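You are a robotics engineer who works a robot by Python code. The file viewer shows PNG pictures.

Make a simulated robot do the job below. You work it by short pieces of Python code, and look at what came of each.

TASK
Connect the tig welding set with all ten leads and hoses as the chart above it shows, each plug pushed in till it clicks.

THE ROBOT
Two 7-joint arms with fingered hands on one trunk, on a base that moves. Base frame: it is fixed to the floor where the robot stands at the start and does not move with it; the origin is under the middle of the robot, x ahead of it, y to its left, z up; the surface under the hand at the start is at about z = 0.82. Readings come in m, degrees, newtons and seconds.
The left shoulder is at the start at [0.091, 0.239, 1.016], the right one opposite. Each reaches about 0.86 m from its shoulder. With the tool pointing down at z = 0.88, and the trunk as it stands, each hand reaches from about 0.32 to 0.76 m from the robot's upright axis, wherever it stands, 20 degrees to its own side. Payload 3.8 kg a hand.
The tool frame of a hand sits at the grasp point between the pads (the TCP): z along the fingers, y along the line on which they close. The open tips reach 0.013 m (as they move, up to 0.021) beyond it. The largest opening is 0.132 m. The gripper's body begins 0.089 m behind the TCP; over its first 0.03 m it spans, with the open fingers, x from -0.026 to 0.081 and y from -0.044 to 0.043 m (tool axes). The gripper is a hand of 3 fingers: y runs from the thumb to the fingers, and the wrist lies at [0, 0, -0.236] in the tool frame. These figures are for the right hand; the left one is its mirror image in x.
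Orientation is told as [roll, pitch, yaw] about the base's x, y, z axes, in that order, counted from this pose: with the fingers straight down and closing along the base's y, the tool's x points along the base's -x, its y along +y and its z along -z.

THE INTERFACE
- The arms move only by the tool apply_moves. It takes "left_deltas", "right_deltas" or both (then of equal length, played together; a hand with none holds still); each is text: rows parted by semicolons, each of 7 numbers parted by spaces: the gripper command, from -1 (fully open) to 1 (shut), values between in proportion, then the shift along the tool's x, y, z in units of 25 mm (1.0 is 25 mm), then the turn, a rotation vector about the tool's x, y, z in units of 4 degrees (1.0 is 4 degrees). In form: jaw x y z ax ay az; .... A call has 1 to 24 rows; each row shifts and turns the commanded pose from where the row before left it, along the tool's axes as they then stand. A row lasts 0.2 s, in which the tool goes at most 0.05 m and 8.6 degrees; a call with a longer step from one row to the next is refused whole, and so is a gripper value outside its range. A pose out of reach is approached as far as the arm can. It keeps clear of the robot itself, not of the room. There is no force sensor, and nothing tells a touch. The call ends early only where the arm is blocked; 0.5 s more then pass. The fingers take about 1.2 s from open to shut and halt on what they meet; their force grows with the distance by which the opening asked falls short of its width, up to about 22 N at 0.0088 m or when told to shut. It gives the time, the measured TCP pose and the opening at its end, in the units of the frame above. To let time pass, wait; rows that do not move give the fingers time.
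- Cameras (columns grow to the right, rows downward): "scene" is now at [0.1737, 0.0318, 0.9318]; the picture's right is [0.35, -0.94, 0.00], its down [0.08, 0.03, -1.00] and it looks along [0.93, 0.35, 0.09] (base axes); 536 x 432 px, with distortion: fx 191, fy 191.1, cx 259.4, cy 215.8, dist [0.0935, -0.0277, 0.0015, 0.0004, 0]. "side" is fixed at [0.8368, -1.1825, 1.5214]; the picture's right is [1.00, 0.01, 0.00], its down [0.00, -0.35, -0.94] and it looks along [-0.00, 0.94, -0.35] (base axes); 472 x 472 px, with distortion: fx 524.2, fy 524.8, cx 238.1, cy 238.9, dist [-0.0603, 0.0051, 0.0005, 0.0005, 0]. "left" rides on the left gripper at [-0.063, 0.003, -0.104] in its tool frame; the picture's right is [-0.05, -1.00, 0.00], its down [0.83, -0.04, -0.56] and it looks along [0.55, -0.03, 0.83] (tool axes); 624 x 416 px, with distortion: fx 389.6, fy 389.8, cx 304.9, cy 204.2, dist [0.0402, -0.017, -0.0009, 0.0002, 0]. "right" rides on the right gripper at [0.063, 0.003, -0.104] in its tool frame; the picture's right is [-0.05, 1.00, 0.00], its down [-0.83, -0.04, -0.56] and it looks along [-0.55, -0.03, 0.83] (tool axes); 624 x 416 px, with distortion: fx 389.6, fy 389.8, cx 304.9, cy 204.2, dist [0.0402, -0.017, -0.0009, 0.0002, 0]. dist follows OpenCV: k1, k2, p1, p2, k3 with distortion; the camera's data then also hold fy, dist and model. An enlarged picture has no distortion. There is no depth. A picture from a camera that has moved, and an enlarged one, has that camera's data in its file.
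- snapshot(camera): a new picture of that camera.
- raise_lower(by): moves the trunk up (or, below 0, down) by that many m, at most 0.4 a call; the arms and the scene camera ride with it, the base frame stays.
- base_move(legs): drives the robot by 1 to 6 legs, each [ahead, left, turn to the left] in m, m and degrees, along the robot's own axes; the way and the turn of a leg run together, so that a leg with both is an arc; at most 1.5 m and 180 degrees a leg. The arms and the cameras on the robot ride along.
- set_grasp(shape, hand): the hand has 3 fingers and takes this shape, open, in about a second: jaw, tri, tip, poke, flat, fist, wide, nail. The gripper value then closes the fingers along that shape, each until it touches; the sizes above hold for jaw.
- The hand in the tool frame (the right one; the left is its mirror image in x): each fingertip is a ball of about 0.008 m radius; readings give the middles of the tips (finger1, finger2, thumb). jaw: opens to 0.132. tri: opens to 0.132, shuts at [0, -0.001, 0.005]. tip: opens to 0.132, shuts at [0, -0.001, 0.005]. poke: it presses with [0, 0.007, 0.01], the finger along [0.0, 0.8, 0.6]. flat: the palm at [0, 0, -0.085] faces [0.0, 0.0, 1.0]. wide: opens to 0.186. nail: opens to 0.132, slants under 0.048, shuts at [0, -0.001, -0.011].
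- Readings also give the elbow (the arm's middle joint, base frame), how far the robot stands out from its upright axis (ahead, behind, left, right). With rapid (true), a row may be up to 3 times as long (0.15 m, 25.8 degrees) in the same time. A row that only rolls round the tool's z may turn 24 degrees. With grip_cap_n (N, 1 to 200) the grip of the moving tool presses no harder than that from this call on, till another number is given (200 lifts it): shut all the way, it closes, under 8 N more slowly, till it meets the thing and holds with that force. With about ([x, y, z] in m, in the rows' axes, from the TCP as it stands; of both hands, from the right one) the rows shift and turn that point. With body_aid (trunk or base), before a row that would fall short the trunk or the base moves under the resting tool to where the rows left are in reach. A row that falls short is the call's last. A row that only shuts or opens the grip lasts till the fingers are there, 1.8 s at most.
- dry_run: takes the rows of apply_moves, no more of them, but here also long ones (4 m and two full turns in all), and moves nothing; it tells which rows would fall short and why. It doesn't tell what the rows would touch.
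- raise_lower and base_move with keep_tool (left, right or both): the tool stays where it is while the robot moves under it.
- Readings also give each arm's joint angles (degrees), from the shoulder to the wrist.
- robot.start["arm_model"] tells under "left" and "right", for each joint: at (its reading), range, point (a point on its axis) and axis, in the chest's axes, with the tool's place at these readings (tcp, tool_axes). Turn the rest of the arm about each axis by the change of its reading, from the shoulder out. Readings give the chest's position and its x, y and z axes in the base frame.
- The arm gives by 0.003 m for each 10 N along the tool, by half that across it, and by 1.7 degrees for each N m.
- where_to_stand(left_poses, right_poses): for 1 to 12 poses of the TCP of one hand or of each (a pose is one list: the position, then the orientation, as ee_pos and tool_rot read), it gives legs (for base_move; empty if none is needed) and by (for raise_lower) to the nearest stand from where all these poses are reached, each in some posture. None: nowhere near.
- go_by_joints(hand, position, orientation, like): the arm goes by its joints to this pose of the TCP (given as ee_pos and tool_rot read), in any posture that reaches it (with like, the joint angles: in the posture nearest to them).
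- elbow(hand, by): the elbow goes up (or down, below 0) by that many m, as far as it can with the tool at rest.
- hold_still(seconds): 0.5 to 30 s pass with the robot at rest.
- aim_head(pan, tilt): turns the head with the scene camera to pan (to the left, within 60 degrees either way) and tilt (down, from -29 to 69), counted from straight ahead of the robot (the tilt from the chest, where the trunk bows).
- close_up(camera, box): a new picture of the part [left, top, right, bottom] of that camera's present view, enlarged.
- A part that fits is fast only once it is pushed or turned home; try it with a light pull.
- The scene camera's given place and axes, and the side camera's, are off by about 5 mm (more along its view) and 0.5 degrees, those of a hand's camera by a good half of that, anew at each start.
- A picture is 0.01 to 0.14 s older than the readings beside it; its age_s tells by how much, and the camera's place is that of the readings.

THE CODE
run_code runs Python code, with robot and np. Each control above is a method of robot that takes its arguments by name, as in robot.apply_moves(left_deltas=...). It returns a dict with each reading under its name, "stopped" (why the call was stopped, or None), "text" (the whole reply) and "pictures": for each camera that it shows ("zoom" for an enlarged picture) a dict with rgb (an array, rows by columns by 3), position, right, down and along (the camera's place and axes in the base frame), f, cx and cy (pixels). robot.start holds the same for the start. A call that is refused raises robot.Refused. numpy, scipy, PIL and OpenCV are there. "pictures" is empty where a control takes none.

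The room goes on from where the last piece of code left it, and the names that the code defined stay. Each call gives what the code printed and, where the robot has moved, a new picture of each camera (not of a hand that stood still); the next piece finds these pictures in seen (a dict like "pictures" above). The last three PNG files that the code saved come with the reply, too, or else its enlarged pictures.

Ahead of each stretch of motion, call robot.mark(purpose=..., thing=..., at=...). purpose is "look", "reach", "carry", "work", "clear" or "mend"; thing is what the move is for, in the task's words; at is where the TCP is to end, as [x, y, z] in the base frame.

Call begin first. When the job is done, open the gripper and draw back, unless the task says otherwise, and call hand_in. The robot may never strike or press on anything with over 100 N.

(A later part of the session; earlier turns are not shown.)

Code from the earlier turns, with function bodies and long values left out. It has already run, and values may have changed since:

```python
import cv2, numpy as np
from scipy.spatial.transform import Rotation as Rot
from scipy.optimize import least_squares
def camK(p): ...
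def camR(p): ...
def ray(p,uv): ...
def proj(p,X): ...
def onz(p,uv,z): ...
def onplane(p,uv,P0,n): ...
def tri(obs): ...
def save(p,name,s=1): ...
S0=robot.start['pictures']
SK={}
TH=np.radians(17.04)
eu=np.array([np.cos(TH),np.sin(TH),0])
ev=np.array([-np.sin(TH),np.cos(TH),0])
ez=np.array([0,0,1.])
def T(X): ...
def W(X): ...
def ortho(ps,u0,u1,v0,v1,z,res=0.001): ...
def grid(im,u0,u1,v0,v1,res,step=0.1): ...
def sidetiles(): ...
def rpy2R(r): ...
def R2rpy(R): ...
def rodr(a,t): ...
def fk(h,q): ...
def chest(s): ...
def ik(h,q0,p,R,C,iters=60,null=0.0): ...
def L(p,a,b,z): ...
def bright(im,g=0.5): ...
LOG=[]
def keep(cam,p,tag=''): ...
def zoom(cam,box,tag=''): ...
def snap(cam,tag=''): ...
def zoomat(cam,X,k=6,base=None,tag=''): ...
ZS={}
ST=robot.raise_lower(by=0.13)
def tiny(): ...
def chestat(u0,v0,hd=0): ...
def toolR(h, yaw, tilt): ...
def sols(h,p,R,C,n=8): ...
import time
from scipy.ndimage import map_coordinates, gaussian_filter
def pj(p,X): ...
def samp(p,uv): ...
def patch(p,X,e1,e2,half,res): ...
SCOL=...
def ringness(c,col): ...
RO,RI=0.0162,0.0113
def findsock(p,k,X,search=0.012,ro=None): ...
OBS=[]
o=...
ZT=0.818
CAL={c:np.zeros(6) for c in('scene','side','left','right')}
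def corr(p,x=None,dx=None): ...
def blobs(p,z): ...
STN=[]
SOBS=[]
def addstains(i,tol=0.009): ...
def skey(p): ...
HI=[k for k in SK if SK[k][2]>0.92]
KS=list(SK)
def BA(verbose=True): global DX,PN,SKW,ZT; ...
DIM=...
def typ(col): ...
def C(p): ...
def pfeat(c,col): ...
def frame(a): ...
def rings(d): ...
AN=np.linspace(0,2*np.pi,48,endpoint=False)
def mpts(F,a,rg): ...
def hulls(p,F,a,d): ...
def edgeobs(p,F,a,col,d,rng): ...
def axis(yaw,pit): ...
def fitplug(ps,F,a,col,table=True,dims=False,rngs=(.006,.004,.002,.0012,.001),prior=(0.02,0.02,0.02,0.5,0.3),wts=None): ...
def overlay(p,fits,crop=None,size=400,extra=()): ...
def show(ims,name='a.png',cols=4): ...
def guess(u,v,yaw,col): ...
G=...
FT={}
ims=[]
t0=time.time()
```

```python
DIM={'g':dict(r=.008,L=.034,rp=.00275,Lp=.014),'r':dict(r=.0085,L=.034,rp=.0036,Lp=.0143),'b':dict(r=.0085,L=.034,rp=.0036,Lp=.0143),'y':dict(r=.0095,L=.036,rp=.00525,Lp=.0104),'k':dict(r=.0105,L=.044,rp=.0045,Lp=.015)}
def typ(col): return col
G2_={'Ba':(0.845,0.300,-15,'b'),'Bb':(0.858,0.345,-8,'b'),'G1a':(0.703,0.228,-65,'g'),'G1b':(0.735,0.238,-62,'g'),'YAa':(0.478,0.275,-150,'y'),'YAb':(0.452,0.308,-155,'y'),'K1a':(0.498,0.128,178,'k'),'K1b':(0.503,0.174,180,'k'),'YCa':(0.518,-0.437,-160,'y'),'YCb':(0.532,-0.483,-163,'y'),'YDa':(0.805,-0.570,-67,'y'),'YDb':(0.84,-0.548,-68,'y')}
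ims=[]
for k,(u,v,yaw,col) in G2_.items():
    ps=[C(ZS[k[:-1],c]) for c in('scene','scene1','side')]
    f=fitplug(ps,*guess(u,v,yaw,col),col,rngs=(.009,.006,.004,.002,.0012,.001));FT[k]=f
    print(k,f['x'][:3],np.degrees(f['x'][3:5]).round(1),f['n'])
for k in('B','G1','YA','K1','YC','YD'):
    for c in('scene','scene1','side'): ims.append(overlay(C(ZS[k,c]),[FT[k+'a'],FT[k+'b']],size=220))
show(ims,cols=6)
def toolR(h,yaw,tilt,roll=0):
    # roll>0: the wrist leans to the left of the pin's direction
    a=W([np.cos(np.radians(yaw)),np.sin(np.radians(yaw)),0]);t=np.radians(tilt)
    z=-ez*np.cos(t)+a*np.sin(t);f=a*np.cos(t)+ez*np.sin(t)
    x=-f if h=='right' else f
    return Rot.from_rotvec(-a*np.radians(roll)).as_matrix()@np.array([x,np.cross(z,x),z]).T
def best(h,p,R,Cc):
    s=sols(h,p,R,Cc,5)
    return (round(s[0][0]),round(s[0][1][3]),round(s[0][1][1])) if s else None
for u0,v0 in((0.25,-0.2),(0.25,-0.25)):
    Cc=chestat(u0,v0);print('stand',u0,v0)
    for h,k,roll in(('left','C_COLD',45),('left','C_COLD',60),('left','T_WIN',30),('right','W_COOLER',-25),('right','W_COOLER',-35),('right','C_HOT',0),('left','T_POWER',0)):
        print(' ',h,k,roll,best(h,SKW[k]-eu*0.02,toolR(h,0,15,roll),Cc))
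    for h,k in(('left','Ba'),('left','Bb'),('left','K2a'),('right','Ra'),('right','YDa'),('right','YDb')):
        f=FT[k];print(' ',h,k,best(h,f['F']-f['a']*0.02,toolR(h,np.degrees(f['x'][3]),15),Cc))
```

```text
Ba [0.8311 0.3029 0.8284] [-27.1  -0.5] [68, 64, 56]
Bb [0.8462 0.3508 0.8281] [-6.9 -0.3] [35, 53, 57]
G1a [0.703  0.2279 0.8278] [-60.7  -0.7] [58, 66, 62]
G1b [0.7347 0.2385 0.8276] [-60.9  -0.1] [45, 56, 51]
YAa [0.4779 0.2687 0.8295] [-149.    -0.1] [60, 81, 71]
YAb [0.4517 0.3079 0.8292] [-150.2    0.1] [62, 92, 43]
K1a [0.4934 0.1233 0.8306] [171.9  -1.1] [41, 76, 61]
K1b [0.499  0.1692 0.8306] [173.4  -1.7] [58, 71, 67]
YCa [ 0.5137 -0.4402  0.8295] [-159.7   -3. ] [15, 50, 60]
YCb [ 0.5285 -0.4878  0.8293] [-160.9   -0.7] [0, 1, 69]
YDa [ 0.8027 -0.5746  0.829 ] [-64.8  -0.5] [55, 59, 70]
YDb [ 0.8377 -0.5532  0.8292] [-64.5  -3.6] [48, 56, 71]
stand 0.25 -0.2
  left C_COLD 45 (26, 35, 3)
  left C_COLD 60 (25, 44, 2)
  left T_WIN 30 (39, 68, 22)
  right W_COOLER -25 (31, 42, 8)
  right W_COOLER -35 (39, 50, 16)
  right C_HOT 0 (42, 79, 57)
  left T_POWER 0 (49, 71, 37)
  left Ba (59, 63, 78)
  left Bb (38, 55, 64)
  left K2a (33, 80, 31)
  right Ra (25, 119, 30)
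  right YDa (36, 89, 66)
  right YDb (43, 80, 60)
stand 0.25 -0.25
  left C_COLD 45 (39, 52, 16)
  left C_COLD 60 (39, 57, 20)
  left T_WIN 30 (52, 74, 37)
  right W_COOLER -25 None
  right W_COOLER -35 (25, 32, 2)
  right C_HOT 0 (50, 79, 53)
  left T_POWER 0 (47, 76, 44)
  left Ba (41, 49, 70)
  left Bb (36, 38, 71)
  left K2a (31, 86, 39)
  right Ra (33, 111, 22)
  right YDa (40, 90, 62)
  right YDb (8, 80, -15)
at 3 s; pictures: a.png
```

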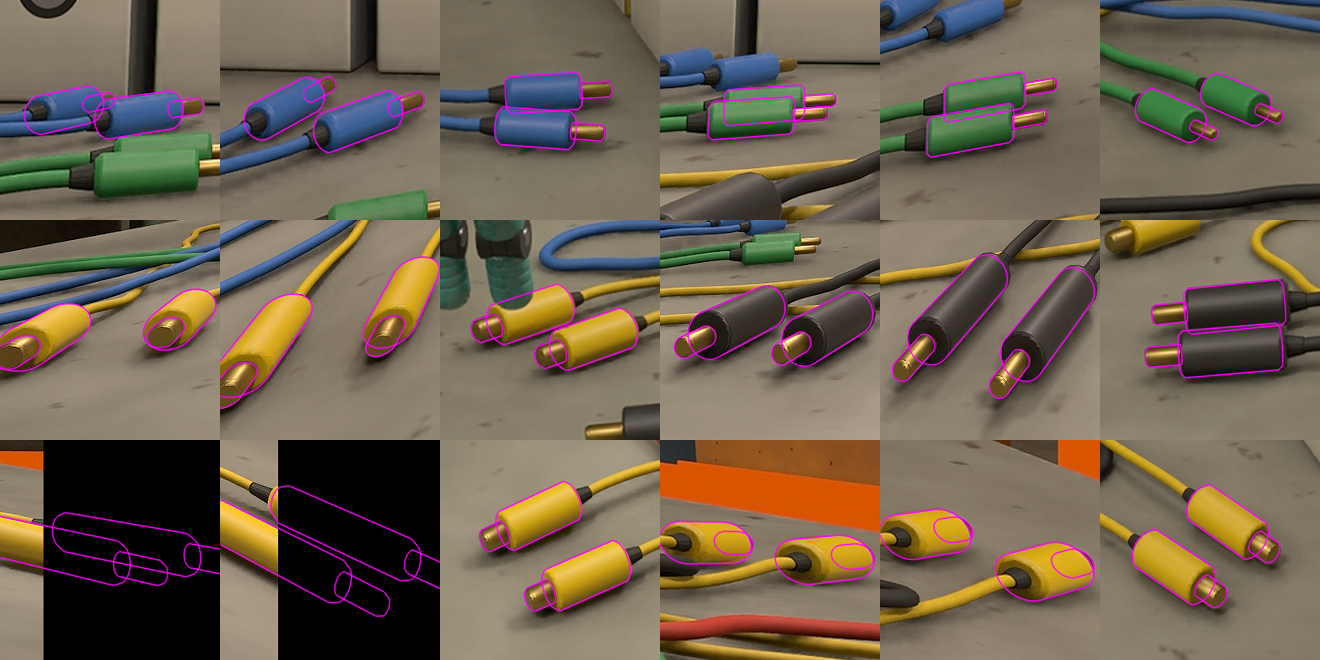

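```python
def pose(h,s=None):
    s=s or ST;return np.array(s[h+'_ee_pos']),rpy2R(s[h+'_tool_rot'])
def arcleg(u0,v0,hd=0):
    x,y,h=ST['robot x, y, heading'];d=Rot.from_euler('z',-h,degrees=True).apply(W([u0,v0,0])-[x,y,0])[:2]
    t=TH+np.radians(hd-h)
    if abs(t)>1e-4:
        V=np.array([[np.sin(t),np.cos(t)-1],[1-np.cos(t),np.sin(t)]])/t;d=np.linalg.solve(V,d)
    return [round(float(d[0]),4),round(float(d[1]),4),round(float(np.degrees(t)),2)]
leg=arcleg(0.25,-0.2);print(leg)
robot.mark(purpose='reach',thing='black lead',at=[float(a) for a in W([0.606,0.25,1.117])])
ST=robot.base_move(legs=[leg]);print(ST['stopped'],ST['robot x, y, heading'],T([*ST['robot x, y, heading'][:2],0]))
robot.mark(purpose='look',thing='leads and sockets',at=[float(a) for a in ST['left_ee_pos']])
ST=robot.aim_head(pan=0,tilt=25);print(ST['text']);tiny()
```

```text
[0.2809, -0.1608, 17.24]
None [0.3009, -0.1172, 17.1] [ 0.2533 -0.2002  0.    ]
time_s: 6.6
left_ee_pos: [0.508, 0.4187, 1.1175]
left_tool_rot: [-0.3, -0.1, 17.3]
left_opening: 0.132
left_shape: jaw
left_fingertips: [[-0.0126, 0.0745, 0.0054], [0.013, 0.0738, 0.0049], [-0.0001, -0.0753, 0.0035]]
left_joint angles: [51.1, 110.4, -17.0, 104.8, -65.6, 103.0, -66.6]
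left_elbow: [0.2174, 0.4246, 1.2761]
right_ee_pos: [0.7104, 0.04, 1.1174]
right_tool_rot: [0.0, -0.1, 17.2]
right_opening: 0.132
right_shape: jaw
right_fingertips: [[0.0118, 0.0735, 0.0048], [-0.0115, 0.0746, 0.0053], [0.0004, -0.0752, 0.0043]]
right_joint angles: [108.9, 27.3, -49.6, 83.3, 94.4, -115.0, -8.4]
right_elbow: [0.721, -0.2293, 1.225]
trunk travel left (down, up): [-0.455, 0.027]
robot x, y, heading: [0.3011, -0.1173, 17.1]
stands out: [0.48, 0.28, 0.613, 0.312]
chest position: [0.3059, -0.1164, 1.1595]
chest axes: [[0.9261, 0.2881, -0.2436], [-0.2971, 0.9548, 0.0], [0.2326, 0.0724, 0.9699]]
head pan, tilt: [0.1, 25.0]
at 7 s; pictures: scene, right, left, side, t.png
```

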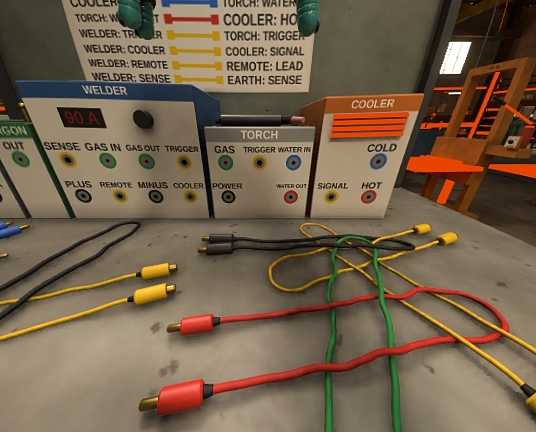

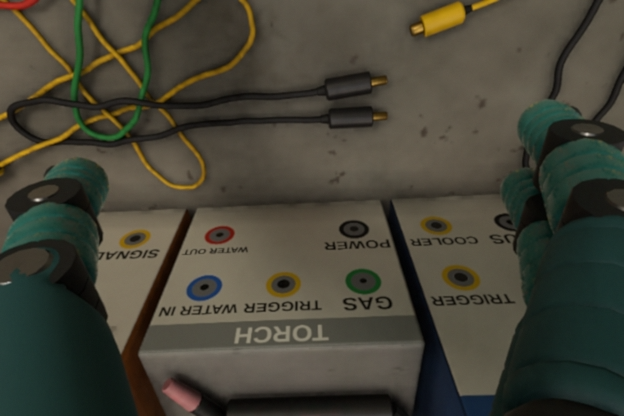

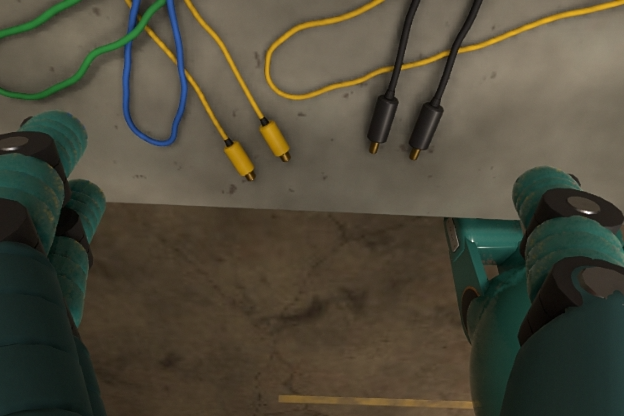

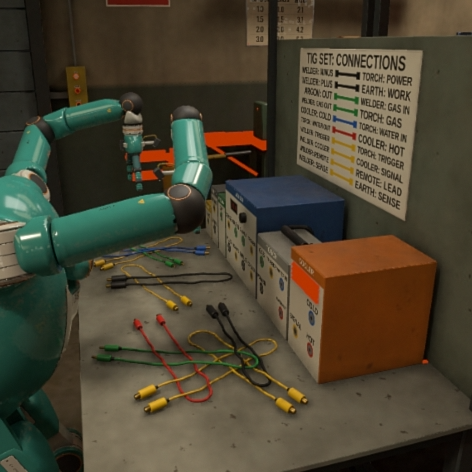

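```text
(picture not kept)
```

```python
def inview(p,X,m=15):
    h,w=p['rgb'].shape[:2];uv=pj(p,X);return (X-p['position'])@camR(p)[:,2]>0.03 and m<uv[0]<w-m and m<uv[1]<h-m
def addsocks(i,ks=None,nmin=60,search=0.006,verbose=False):
    p=LOG[i];pc=C(p)
    for k in ks or KS:
        if not inview(pc,SKW[k]): continue
        r=findsock(pc,k,SKW[k],search)
        if r and r['n']>=nmin:
            OBS.append((i,k,r['uv']))
            if verbose: print(p['cam'],k,(T(r['X']-SKW[k])[1:]*1000).round(1),r['n'])
def news(tag=''):
    return {c:keep(c,seen[c],tag) for c in seen if c in CAL}
S2=news('stand1');n0=len(LOG)
for v in (0.17,0.0,-0.16,-0.32,-0.43): zoomat('scene',W([0.894,v,.92]),5,S2['scene'],'sock')
for v in (-0.03,-0.16,-0.3): zoomat('right',W([0.894,v,.92]),3,S2['right'],'sock')
for i in range(n0,len(LOG)): addsocks(i,verbose=True,nmin=100)
n1=len(LOG)
zk_s=zoomat('scene',W([0.765,-0.12,.83]),6,S2['scene']);zk_r=zoomat('right',W([0.765,-0.12,.83]),4,S2['right'])
zx=zoomat('right',W([0.77,-0.37,.83]),3,S2['right']);zx2=zoomat('scene',W([0.77,-0.37,.83]),4,S2['scene'])
zr_s=zoomat('scene',W([0.58,-0.13,.83]),3,S2['scene'])
for uv in((0.45,0.37),(0.45,0.2),(0.56,0.2),(0.45,0.05)): zoomat('left',W([*uv,.82]),3,S2['left'])
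zoomat('right',W([0.8,-0.03,.82]),3,S2['right'])
for i in range(n1,len(LOG)): addstains(i,0.006)
BA()
zb=zoom('side',[0,250,150,400])
show([zx['rgb'],zx2['rgb'],bright(zb['rgb'],0.7),zk_r['rgb']],cols=2)
```

```text
scene W_SENSE [-0.5  1.1] 144
scene W_GASIN [-0.5  1.1] 144
scene W_GASOUT [-0.6  1. ] 109
scene W_PLUS [-0.5  1.3] 144
scene W_REMOTE [-0.5  1.2] 144
scene W_GASOUT [-0.6  1. ] 144
scene W_TRIG [-0.6  0.9] 144
scene W_MINUS [-0.6  1.1] 144
scene W_COOLER [-0.6  1.1] 144
scene T_GAS [-0.6  1. ] 144
scene T_TRIG [-0.7  1. ] 144
scene T_POWER [-0.6  1. ] 144
scene T_WOUT [-0.6  0.8] 129
scene T_WIN [-0.8  0.9] 144
scene T_WOUT [-0.7  0.8] 144
scene C_SIGNAL [-0.7  0.8] 144
scene C_COLD [-0.9  0.7] 144
scene C_SIGNAL [-0.7  0.8] 144
scene C_HOT [-0.8  0.8] 144
right W_TRIG [-0.2  1.3] 144
right W_COOLER [-0.3  1.5] 144
right T_GAS [-0.2  1.5] 133
right T_POWER [-0.2  1.5] 100
right T_GAS [-0.2  1.5] 144
right T_TRIG [-0.2  1.4] 144
right T_POWER [-0.2  1.5] 144
right T_WIN [-0.2  1.4] 144
right T_WOUT [-0.2  1.5] 144
right C_SIGNAL [-0.1  1.5] 144
scene [ 3.4 -0.4  3.4] [-0.18 -0.18 -0.04] +- [1.5 1.3 1.3]
side [-0.3  1.   1. ] [ 0.16 -0.09  0.21] +- [2.6 2.  3.6]
left [-0.1 -0.2  0.9] [ 0.01 -0.15  0.04] +- [1.7 1.6 2. ]
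right [ 0.4  0.6 -2.3] [-0.02 -0.11  0.19] +- [1.5 1.4 1.5]
table,u,slope,lo,hi [ 0.8202  0.8943 -0.0007  0.8803  0.9605] +- [0.0012 0.0014 0.0017 0.0013 0.0013] stains 18 68 res 0.33 [0.36 0.65]
at 7 s; pictures: a.png
```

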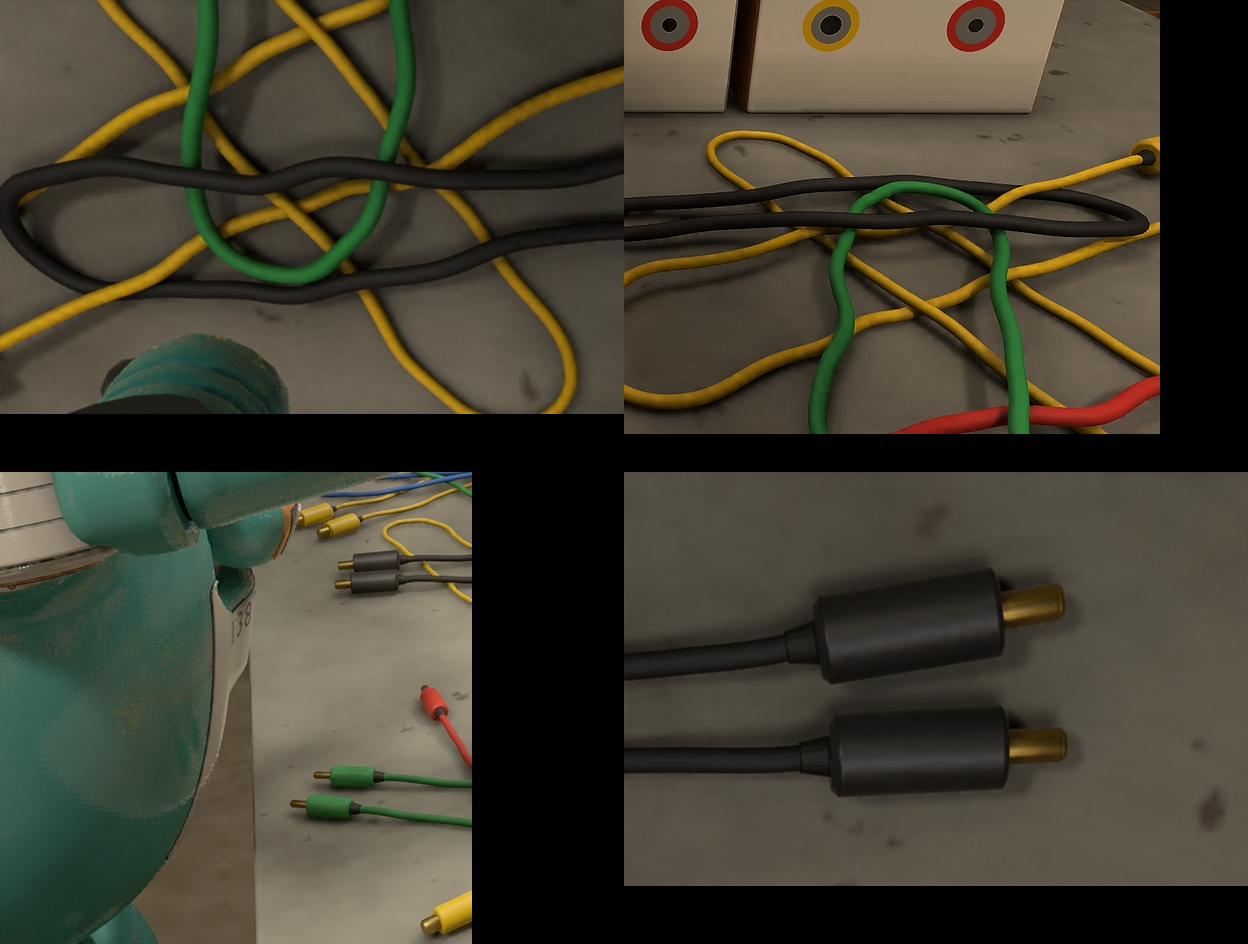

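```python
from scipy.spatial.transform import Slerp
CMD={h:list(pose(h))+[-1.0] for h in('left','right')}
def gcmd(o): return float(np.clip(1-2*o/0.132,-1,1))
def path(start,wps,blend=0.04,acc=0.35):
    """wps: (p,R,g,vmax per row[m]); rounded corners; returns list of (p,R,g) per row"""
    P=[start[0]]+[np.asarray(w[0],float) for w in wps];Rs=[start[1]]+[w[1] for w in wps];Gs=[start[2]]+[w[2] for w in wps]
    vm=[w[3] if len(w)>3 else 0.045 for w in wps];n=len(wps);N=60
    s=np.linspace(0,n,n*N+1);pos=np.array([np.interp(s,np.arange(n+1),np.array(P)[:,i]) for i in range(3)]).T
    for k in range(1,n):
        l0=np.linalg.norm(P[k]-P[k-1]);l1=np.linalg.norm(P[k+1]-P[k])
        if min(l0,l1)<1e-5: continue
        b=min(blend,0.45*l0,0.45*l1);a0,a1=b/l0,b/l1
        A=P[k]+(P[k-1]-P[k])*a0;Bb=P[k]+(P[k+1]-P[k])*a1;m=(s>k-a0)&(s<k+a1)
        t=np.where(s[m]<k,0.5*(s[m]-k+a0)/a0,0.5+0.5*(s[m]-k)/a1)[:,None];pos[m]=(1-t)**2*A+2*t*(1-t)*P[k]+t*t*Bb
    sl=Slerp(np.arange(n+1),Rot.from_matrix(np.array(Rs)));rot=sl(s)
    dl=np.linalg.norm(np.diff(pos,axis=0),axis=1);da=np.degrees((rot[:-1].inv()*rot[1:]).magnitude())
    ds=np.maximum(np.maximum(dl/0.046,da/8.0),1e-6);cap=np.minimum(1,np.repeat(vm,N)/np.maximum(dl/ds,1e-9))
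    v=cap.copy();v0=0.25;v[0]=min(v[0],v0);v[-1]=min(v[-1],v0*0.6)
    for i in range(1,len(v)): v[i]=min(v[i],np.sqrt(v[i-1]**2+2*acc*ds[i]))
    for i in range(len(v)-2,-1,-1): v[i]=min(v[i],np.sqrt(v[i+1]**2+2*acc*ds[i]))
    t=np.r_[0,np.cumsum(ds/v)];K=max(1,int(np.ceil(t[-1]-1e-6)));sk=np.interp(np.linspace(0,t[-1],K+1)[1:],t,s)
    return [(np.array([np.interp(x,s,pos[:,i]) for i in range(3)]),sl(min(x,n)).as_matrix(),float(np.interp(x,np.arange(n+1),Gs))) for x in sk]
def rows(start,seq):
    p,R=start[0],start[1];out=[]
    for q,Q,g in seq:
        d=R.T@(q-p)/0.025;r=np.degrees(Rot.from_matrix(R.T@Q).as_rotvec())/4
        out.append('%.4f '%g+' '.join('%.5f'%x for x in(*d,*r)));p,R=q,Q
    return '; '.join(out)
def report(h):
    p,R=pose(h);print(h,'at',T(p),'err mm',(T(p-CMD[h][0])*1000).round(1),'deg',np.degrees(T(Rot.from_matrix(R@CMD[h][1].T).as_rotvec())).round(1),'open',ST[h+'_opening'],'q',ST[h+'_joint angles'],'chest z',ST['chest position'][2],'t',ST['time_s'])
def play(seqs,**kw):
    global ST,PIC
    n=max(len(s) for s in seqs.values());seqs={h:s+[s[-1]]*(n-len(s)) for h,s in seqs.items()}
    nc=-(-n//24);sz=-(-n//nc)
    for i in range(0,n,sz):
        ST=robot.apply_moves(**{h+'_deltas':rows(CMD[h],s[i:i+sz]) for h,s in seqs.items()},**kw)
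        PIC={c:keep(c,p) for c,p in ST['pictures'].items() if c in CAL}
        for h,s in seqs.items(): CMD[h]=list(s[i:i+sz][-1])
        if ST['stopped']:
            print('STOPPED',ST['stopped'])
            for h in seqs: report(h);CMD[h][:2]=pose(h)
            raise RuntimeError('stopped')
    for h in seqs: report(h)
def go(h,wps,blend=0.04,**kw): play({h:path(CMD[h],wps,blend)},**kw)
def dry(h,poses):
    r=robot.dry_run(**{h+'_deltas':rows(CMD[h],[(p[0],p[1],0) for p in poses])});print(r['text'])
def mark(purpose,thing,p): robot.mark(purpose=purpose,thing=thing,at=[round(float(x),4) for x in p])
TIPZ=0.005
DT={'k':0.025,'y':0.0215,'r':0.021,'b':0.021,'g':0.021}
def yawof(f): aT=T(f['a']);return np.degrees(np.arctan2(aT[1],aT[0]))
def grasp(h,f,tilt,side=0,dz=0):
    R=toolR(h,yawof(f),tilt);c=f['F']-f['a']*DT[f['col']]+np.cross(ez,f['a'])*side
    c[2]=max(ZT+f['d']['r'],ZT+0.0085+0.012*np.sin(np.radians(tilt)))+dz
    return c-R[:,2]*TIPZ,R
for k in('Ra','Rb'):
    f=FT[k];FT[k]=f=fitplug([C(zr_s),C(ZS['R','right']),C(ZS['R','right1'])],f['F'],f['a'],'r',rngs=(.003,.002,.001));print(k,f['x'][:3],yawof(f),f['n'])
for k in('K2a','K2b'):
    f=FT[k];FT[k]=f=fitplug([C(zk_s),C(zk_r),C(ZS['K2','right1'])],f['F'],f['a'],'k',rngs=(.003,.002,.001));print(k,f['x'][:3],yawof(f),f['n'])
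p,R=grasp('right',FT['Rb'],13);Ri=toolR('right',0,13)
dry('right',[(p+ez*0.04,R),(p,R),(p+ez*0.08,R),(SKW['C_HOT']-eu*0.06,Ri),(SKW['C_HOT']-eu*0.02,Ri)])
print(len(path(CMD['right'],[(p+ez*0.04,R,0)])));tiny()
```

```text
Ra [ 0.5439 -0.1211  0.8287] 99.76569821762624 [95, 85, 85]
Rb [ 0.6059 -0.1145  0.8287] 99.01147719301507 [92, 86, 82]
K2a [ 0.7485 -0.1048  0.8303] 97.65974687344034 [39, 77, 36]
K2b [ 0.7841 -0.1021  0.8311] 90.04983847660276 [68, 73, 75]
every row is in reach
right fingertips at the last pose, as now bent (base frame): [[0.937, -0.11, 0.872], [0.96, -0.103, 0.878], [0.992, -0.249, 0.876]]
16
at 7 s; pictures: scene, side, t.png
```

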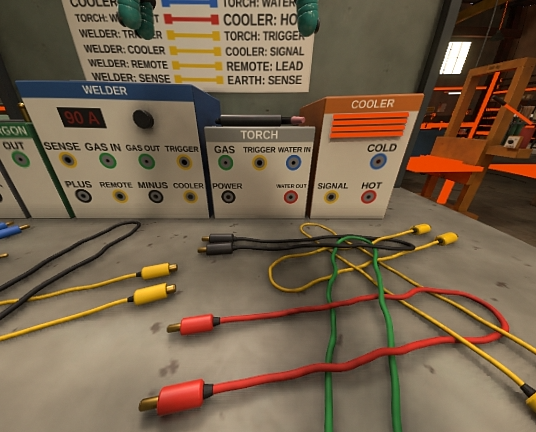

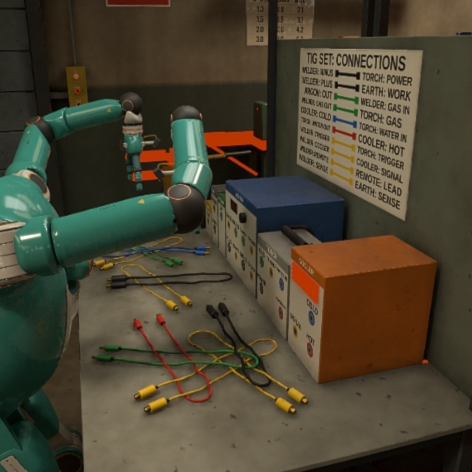

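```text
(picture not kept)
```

```python
h='right';p,R=grasp(h,FT['Rb'],13);g=gcmd(0.033)
mark('reach','red hose',p)
go(h,[(p+ez*0.09,R,g),(p+ez*0.03,R,g,0.03)])
print(ST[h+'_fingertips'])
def both(h,X,kh=2.5,ks=6,side=False):
    ps=[zoomat(h,X,kh,PIC[h]),zoomat('scene',X,ks,PIC['scene'])]
    if side: ps.append(zoomat('side',X,6,PIC['side']))
    return ps
f=FT['Rb'];ps=both(h,f['F']-f['a']*0.015,ks=3)
for q in ps:
    f1=fitplug([C(q)],f['F'],f['a'],'r',rngs=(.004,.002,.001));print(q['cam'],f1['x'][:3],yawof(f1),f1['n'])
show([overlay(C(q),[f],size=500,crop=0.07) for q in ps])
```

```text
right at [ 0.609  -0.1351  0.8655] err mm [-0.4  1.3 -0.7] deg [ 0.3 -0.   0. ] open 0.0322 q [86.0, 30.9, -71.1, 109.3, 77.5, -78.9, -94.4] chest z 1.1591 t 10.4
[[0.0124, 0.0238, 0.005], [-0.012, 0.0243, 0.0056], [0.0002, -0.0249, 0.0038]]
Traceback (most recent call last):
  File "code18", line 10, in <module>
    f=FT['Rb'];ps=both(h,f['F']-f['a']*0.015,ks=3)
                  ~~~~^^^^^^^^^^^^^^^^^^^^^^^^^^^^
  File "code18", line 7, in both
    ps=[zoomat(h,X,kh,PIC[h]),zoomat('scene',X,ks,PIC['scene'])]
                      ~~~^^^
KeyError: 'right'
at 10 s; pictures: scene, right, side
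```

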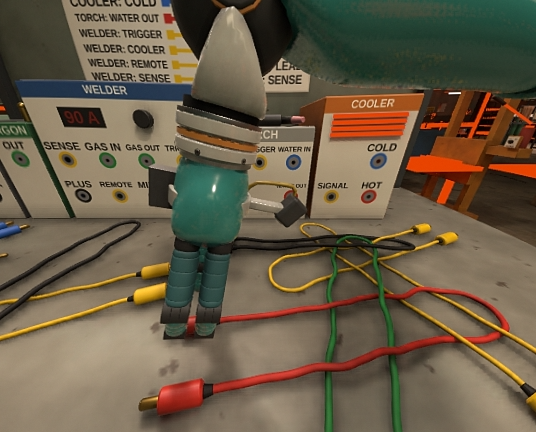

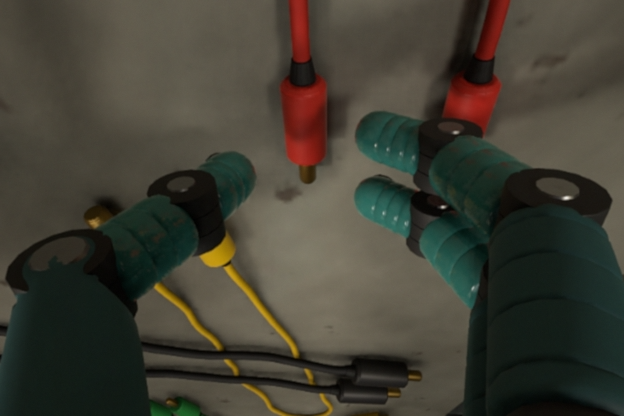

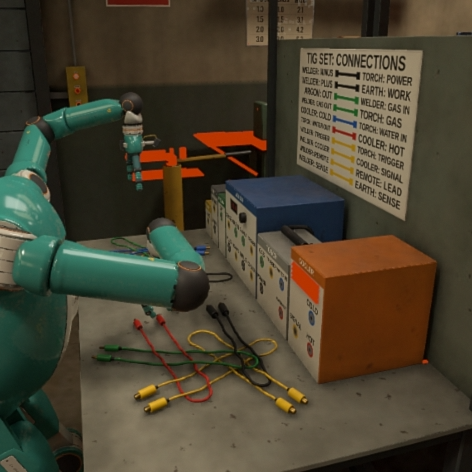

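```python
def camnow(c):
    # a whole-view picture of this camera's present pose (taken as a zoom of the full frame if none is at hand)
    if PIC.get(c) is None: PIC[c]=snap(c)
    return PIC[c]
PIC=news()
def both(h,X,kh=2.5,ks=6,side=False):
    ps=[zoomat(h,X,kh,camnow(h)),zoomat('scene',X,ks,camnow('scene'))]
    if side: ps.append(zoomat('side',X,6,S0['side']))
    return ps
f=FT['Rb'];ps=both(h,f['F']-f['a']*0.015,ks=3)
f1=fitplug([C(ps[0])],f['F'],f['a'],'r',rngs=(.004,.002,.001));print(f1['x'][:3],yawof(f1),f1['n'],f['x'][:3])
zh=zoom('scene',[110,110,350,350]);pc=C(zh);p,R=pose(h)
im=bright(zh['rgb'],0.7).copy()
for y in (0.0,):
    for x in np.arange(-0.06,0.0901,0.01):
        for z in np.arange(-0.18,0.021,0.02):
            uv=pj(pc,p+R@[x,y,z]);cv2.circle(im,tuple(int(a) for a in uv),2 if abs(x)>1e-6 else 3,(255,255,0) if abs(x)>1e-6 and abs(z)>1e-6 else (255,0,255),-1)
tips=[]
for t in ST[h+'_fingertips']:
    c=p+R@t;v=c-C(ps[0])['position'];e1,e2=frame(v/np.linalg.norm(v));tips.append(c+0.008*(np.cos(AN)[:,None]*e1+np.sin(AN)[:,None]*e2))
f0=dict(f);show([cv2.resize(im,None,fx=1.5,fy=1.5),overlay(C(PIC[h]),[f],size=650,crop=0.08,extra=tips)],cols=2)
```

```text
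[ 0.6072 -0.1161  0.8284] 98.30681686497647 [69] [ 0.6059 -0.1145  0.8287]
at 10 s; pictures: a.png
```

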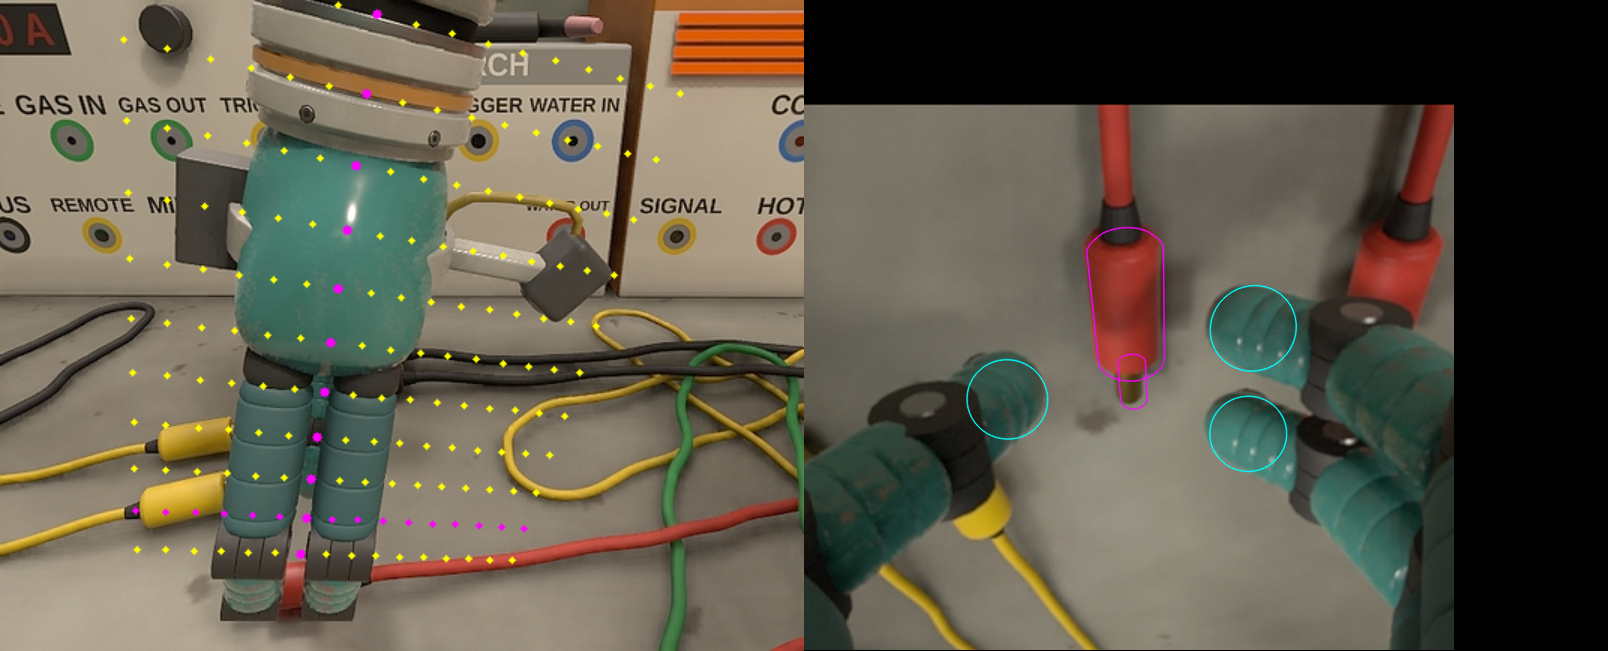

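```python
n1=len(LOG)
for box in([150,120,460,330],[150,0,460,207],[310,0,624,207],[130,210,470,416]): zoom(h,box)
m=len(SOBS)
for i in range(n1,len(LOG)): addstains(i,0.006)
for i,j,uv in SOBS[m:]: print(i,j,T(STN[j]),(T(onz(C(LOG[i]),uv,ZT)-STN[j])*1000).round(1),sum(o[1]==j for o in SOBS))
BA()
f1=fitplug([C(ps[0])],f['F'],f['a'],'r',rngs=(.004,.002,.001));print(f1['x'][:3],yawof(f1),f1['n'])
f2=fitplug([C(zr_s),C(ZS['R','right']),C(ZS['R','right1'])],f['F'],f['a'],'r',rngs=(.003,.002,.001));print(f2['x'][:3],yawof(f2))
print({k:(np.round(v[:3]*1000,1),np.degrees(v[3:]).round(2)) for k,v in DX.items() if k[0]=='right'});tiny()
```

```text
103 20 [0.6557 0.2438 0.8202] [2. 0. 0.] 7
103 10 [0.5693 0.061  0.8202] [ 1.3 -1.9  0. ] 3
103 14 [0.4436 0.219  0.8202] [ 2.7 -0.2  0. ] 5
103 16 [0.424  0.2575 0.8202] [ 1.5 -0.4  0. ] 6
scene [ 3.5 -0.5  4.3] [-0.19 -0.17 -0.03] +- [0.9 1.3 0.9]
side [0.2 1.1 1.1] [ 0.15 -0.08  0.21] +- [2.5 2.  3.2]
left [-0.5 -1.   0.8] [ 0.05 -0.14 -0.04] +- [1.4 1.5 1.9]
right [ 0.5  1.4 -1.6] [-0.   -0.09  0.2 ] +- [0.8 1.1 1.3]
table,u,slope,lo,hi [ 0.82    0.8952 -0.0005  0.8801  0.9603] +- [0.0012 0.0009 0.0017 0.0013 0.0013] stains 18 72 res 0.34 [0.38 0.74]
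[ 0.6068 -0.115   0.8282] 98.34459072321928 [69]
[ 0.6068 -0.1147  0.8286] 98.99506671979199
{('right', np.float64(0.376), np.float64(0.0324), np.float64(1.2212), np.float64(0.5536), np.float64(-0.0257), np.float64(-0.8324)): (array([ 0. ,  0.2, -0.1]), array([-0.08, -0.08,  0.04])), ('right', np.float64(0.3763), np.float64(0.0326), np.float64(1.092), np.float64(0.5562), np.float64(-0.0285), np.float64(-0.8305)): (array([ 0.1, -0.1, -0.3]), array([0.  , 0.06, 0.01])), ('right', np.float64(0.65), np.float64(0.0253), np.float64(1.2228), np.float64(0.5389), np.float64(0.1394), np.float64(-0.8307)): (array([-0.2, -0.1,  0.3]), array([ 0.05, -0.04, -0.01])), ('right', np.float64(0.6577), np.float64(-0.0284), np.float64(0.9529), np.float64(-0.2954), np.float64(0.6705), np.float64(-0.6805)): (array([0.1, 0.1, 0. ]), array([ 0.02,  0.03, -0.01]))}
at 10 s; pictures: t.png
```

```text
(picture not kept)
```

```python
def grasp(h,f,tilt=15,side=0,dz=0):
    R=toolR(h,yawof(f),tilt);c=f['F']-f['a']*DT[f['col']]+np.cross(ez,f['a'])*side
    c[2]=max(ZT+f['d']['r']-0.0003,ZT+0.0083+0.012*np.sin(np.radians(tilt)))+dz
    return c-R[:,2]*TIPZ,R
def grip(h,g,n=1,**kw):
    play({h:[(CMD[h][0],CMD[h][1],g)]*n},**kw)
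FT['Rb']=f=f1;p,R=grasp(h,f)
mark('reach','red hose',p)
seq=path(CMD[h],[(p+ez*0.012,R,g,0.02),(p,R,g,0.008)])
play({h:seq+[(p,R,1.0)]})
print(ST[h+'_fingertips']);PIC={}
ps=both(h,f['F']-f['a']*0.015,kh=2,ks=3)
show([overlay(C(q),[f],size=500,crop=0.05) for q in ps])
```

```text
right at [ 0.6089 -0.1359  0.8388] err mm [-1.1  1.2  2.5] deg [-0.2  0.4  0.2] open 0.0131 q [82.6, 31.0, -72.7, 108.2, 74.7, -75.7, -95.8] chest z 1.1592 t 12.6
[[0.012, 0.0159, 0.0045], [-0.0118, 0.013, 0.0063], [0.0002, -0.0172, 0.0042]]
at 13 s; pictures: scene, right, side, a.png
```

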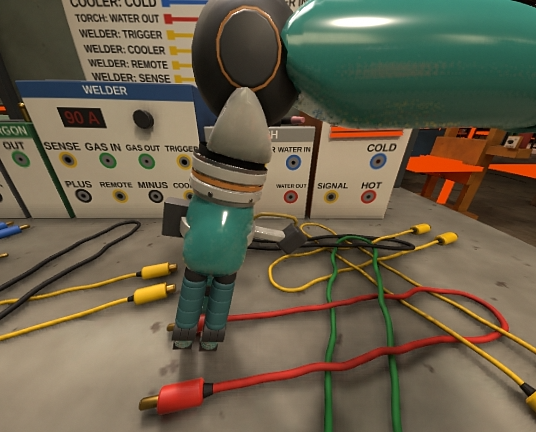

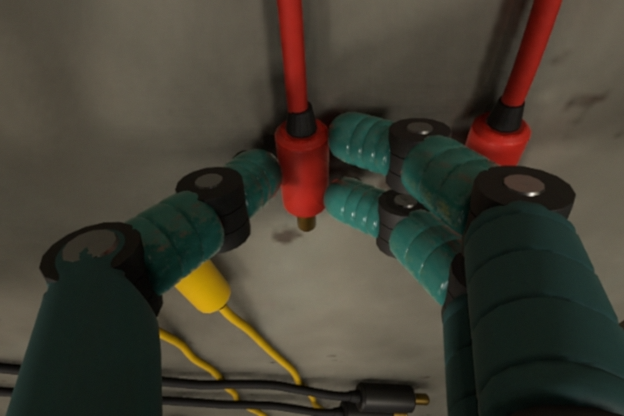

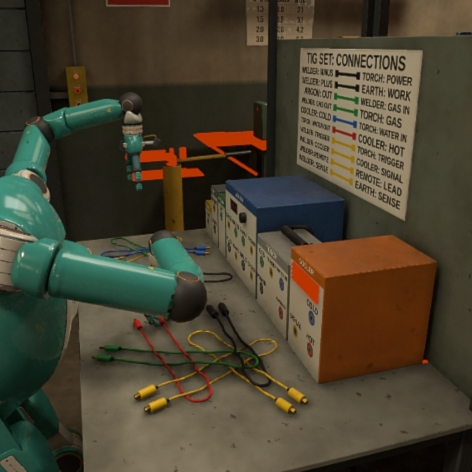

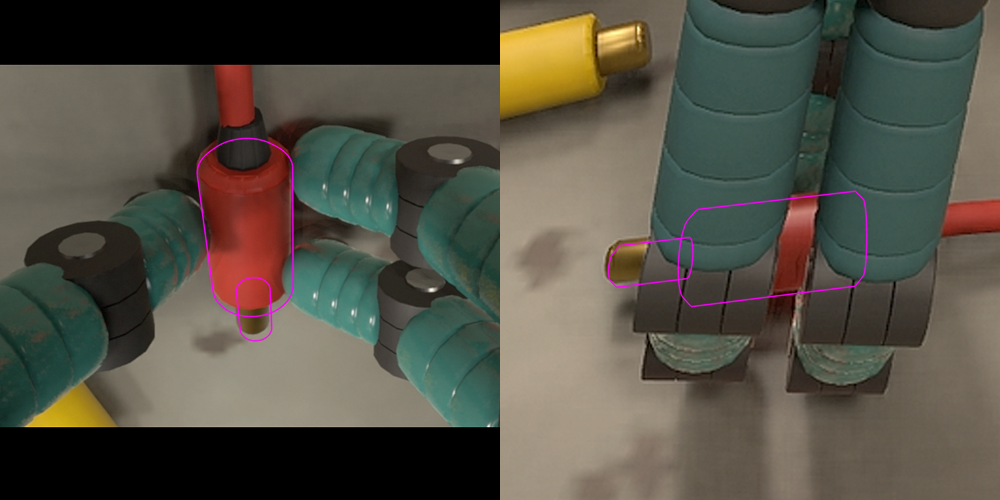

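```python
mark('carry','red hose',SKW['C_HOT']-eu*0.022)
go(h,[(p+ez*0.035,R,1.0,0.012)])
print(ST[h+'_fingertips']);PIC={}
pp,RR=pose(h);F0=f['F']+ez*0.033
ps=both(h,F0-f['a']*0.015,kh=2,ks=3,side=True)
fh=fitplug([C(q) for q in ps],F0,f['a'],'r',table=False,rngs=(.003,.002,.001,.001),prior=(.003,.003,.003,.1,.2))
print('in tool',RR.T@(fh['F']-pp),RR.T@fh['a'],np.degrees(fh['x'][3:5]),fh['n'],fh['sd'])
show([overlay(C(q),[fh],size=450,crop=0.045) for q in ps])
```

```text
right at [ 0.6095 -0.1376  0.8709] err mm [-0.5 -0.5 -0.4] deg [-0.1  0.2  0.1] open 0.0002 q [85.4, 32.2, -70.0, 110.2, 78.1, -78.3, -94.5] chest z 1.1591 t 14.1
[[0.0114, 0.0055, 0.0048], [-0.0118, 0.0042, 0.0054], [0.0006, -0.0078, 0.0028]]
in tool [-0.0178 -0.0013  0.0173] [-0.9864  0.0305  0.1617] [100.1469   5.5918] [9, 9, 2] [0.0008 0.0014 0.001  0.0281 0.0503]
at 14 s; pictures: scene, right, side, a.png
```

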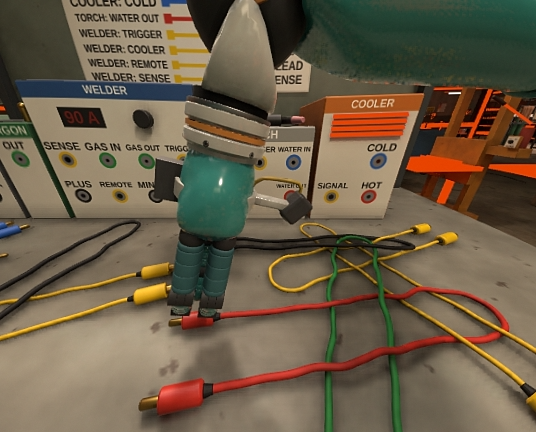

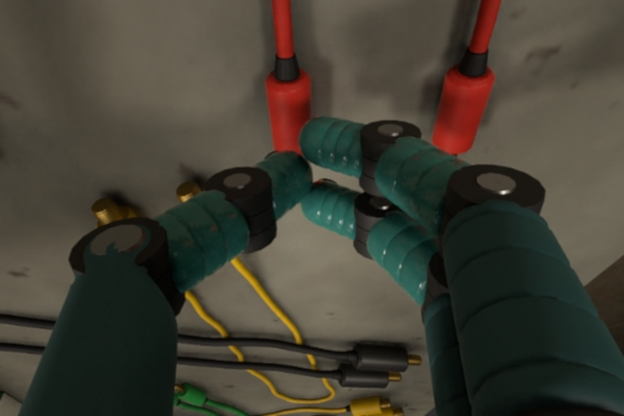

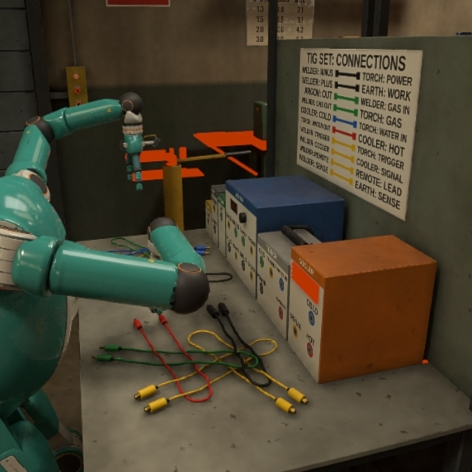

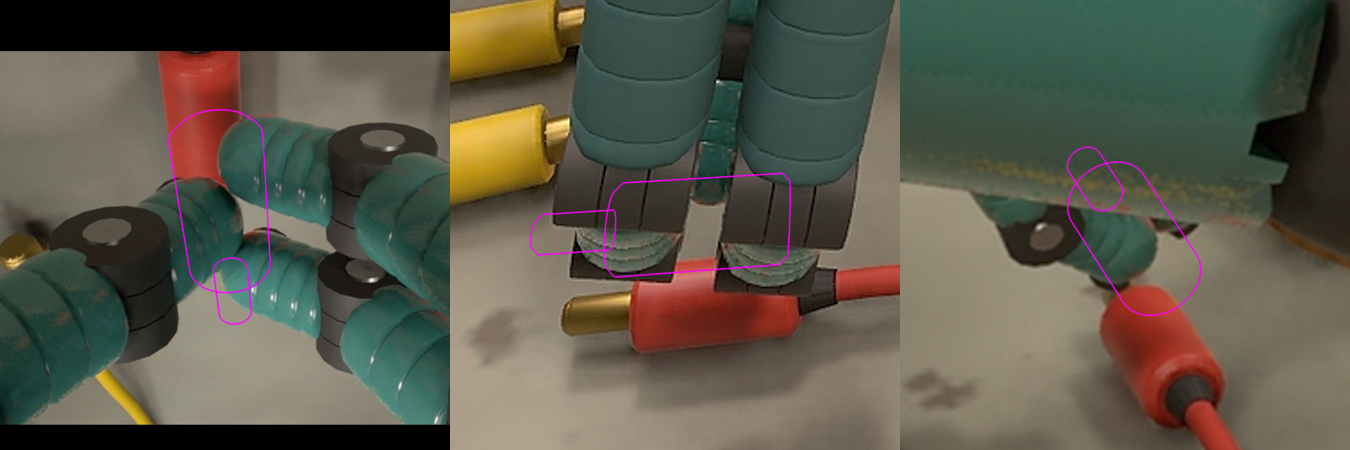

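```python
mark('mend','red hose',CMD[h][0])
ST=robot.set_grasp(shape='tip',hand=h);CMD[h][2]=-1.0;print(ST[h+'_fingertips'],ST[h+'_opening'])
grip(h,gcmd(0.027));print(ST[h+'_fingertips']);PIC={}
pp,RR=pose(h)
ps=both(h,pp,kh=1.5,ks=2,side=True)
show([bright(q['rgb'],0.7) for q in ps],cols=3)
```

```text
[[0.0116, 0.067, 0.0079], [-0.0118, 0.067, 0.0077], [0.0013, -0.0702, 0.0061]] 0.1318
right at [ 0.6097 -0.1371  0.8711] err mm [-0.4  0.  -0.2] deg [-0.1  0.2  0.2] open 0.0279 q [85.4, 32.1, -70.0, 110.1, 78.1, -78.3, -94.5] chest z 1.1591 t 17.7
[[0.0111, 0.0211, 0.0055], [-0.0124, 0.0213, 0.0043], [0.0001, -0.0227, 0.0041]]
at 18 s; pictures: scene, right, side, a.png
```

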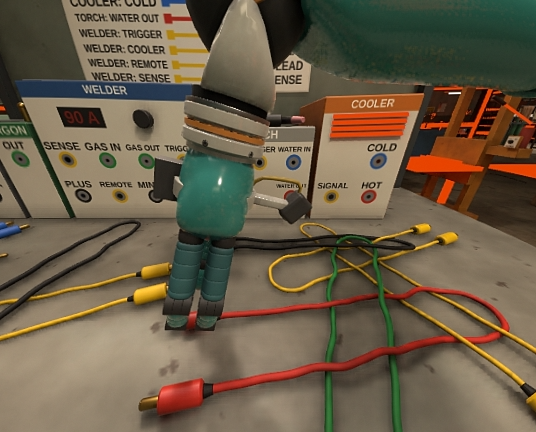

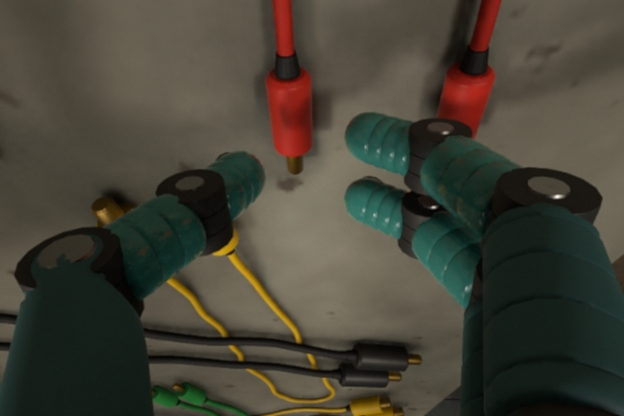

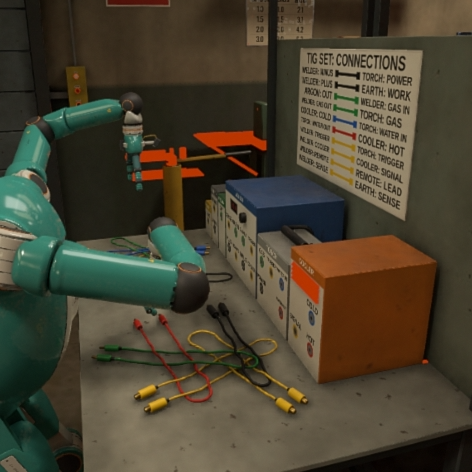

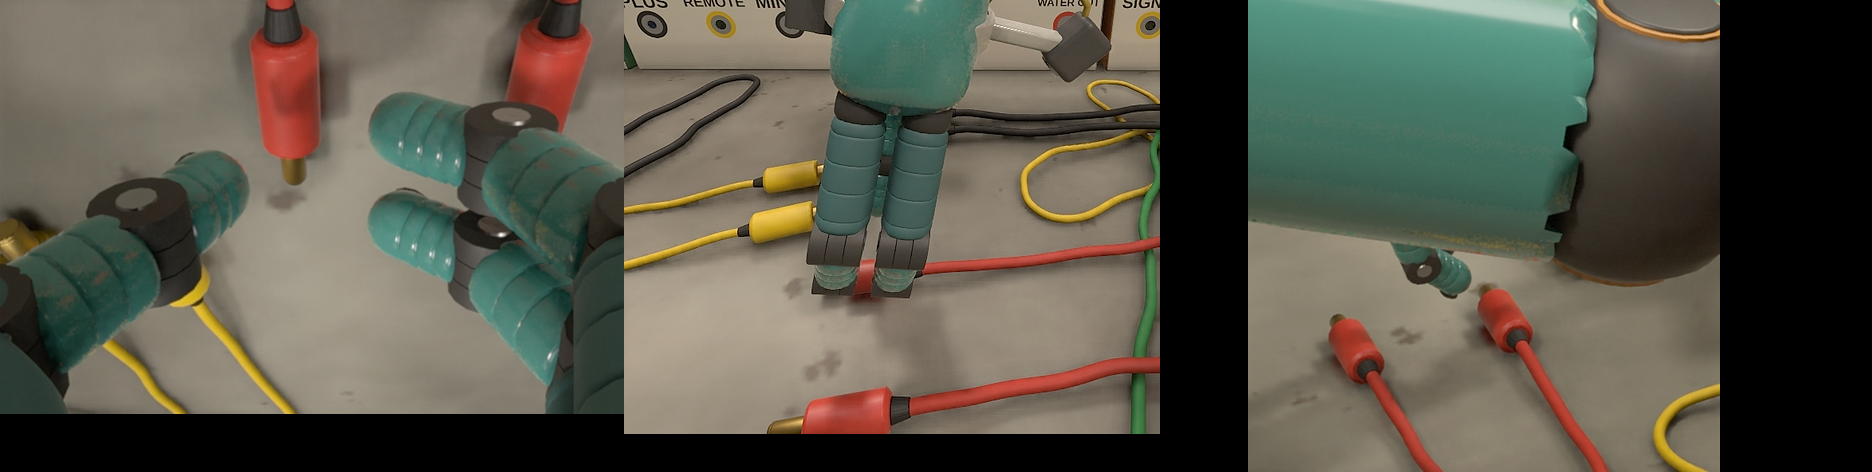

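```python
ST=robot.set_grasp(shape='nail',hand=h);CMD[h][2]=-1.0;print(ST[h+'_fingertips'],ST[h+'_opening'])
grip(h,gcmd(0.027));print(ST[h+'_fingertips']);PIC={}
pp,RR=pose(h)
ps=both(h,pp-RR[:,2]*0.008,kh=1.5,ks=3,side=True)
show([bright(q['rgb'],0.7) for q in ps],cols=3)
```

```text
[[0.0121, 0.0724, 0.0062], [-0.0123, 0.0721, 0.0059], [0.0002, -0.0732, 0.0057]] 0.1311
right at [ 0.6097 -0.1371  0.871 ] err mm [-0.4  0.  -0.3] deg [-0.1  0.2  0.2] open 0.0271 q [85.4, 32.1, -70.0, 110.1, 78.1, -78.3, -94.5] chest z 1.1591 t 21.1
[[0.0122, 0.0209, -0.0112], [-0.0119, 0.0202, -0.0103], [0.0, -0.0215, -0.0132]]
at 21 s; pictures: scene, side, a.png
```

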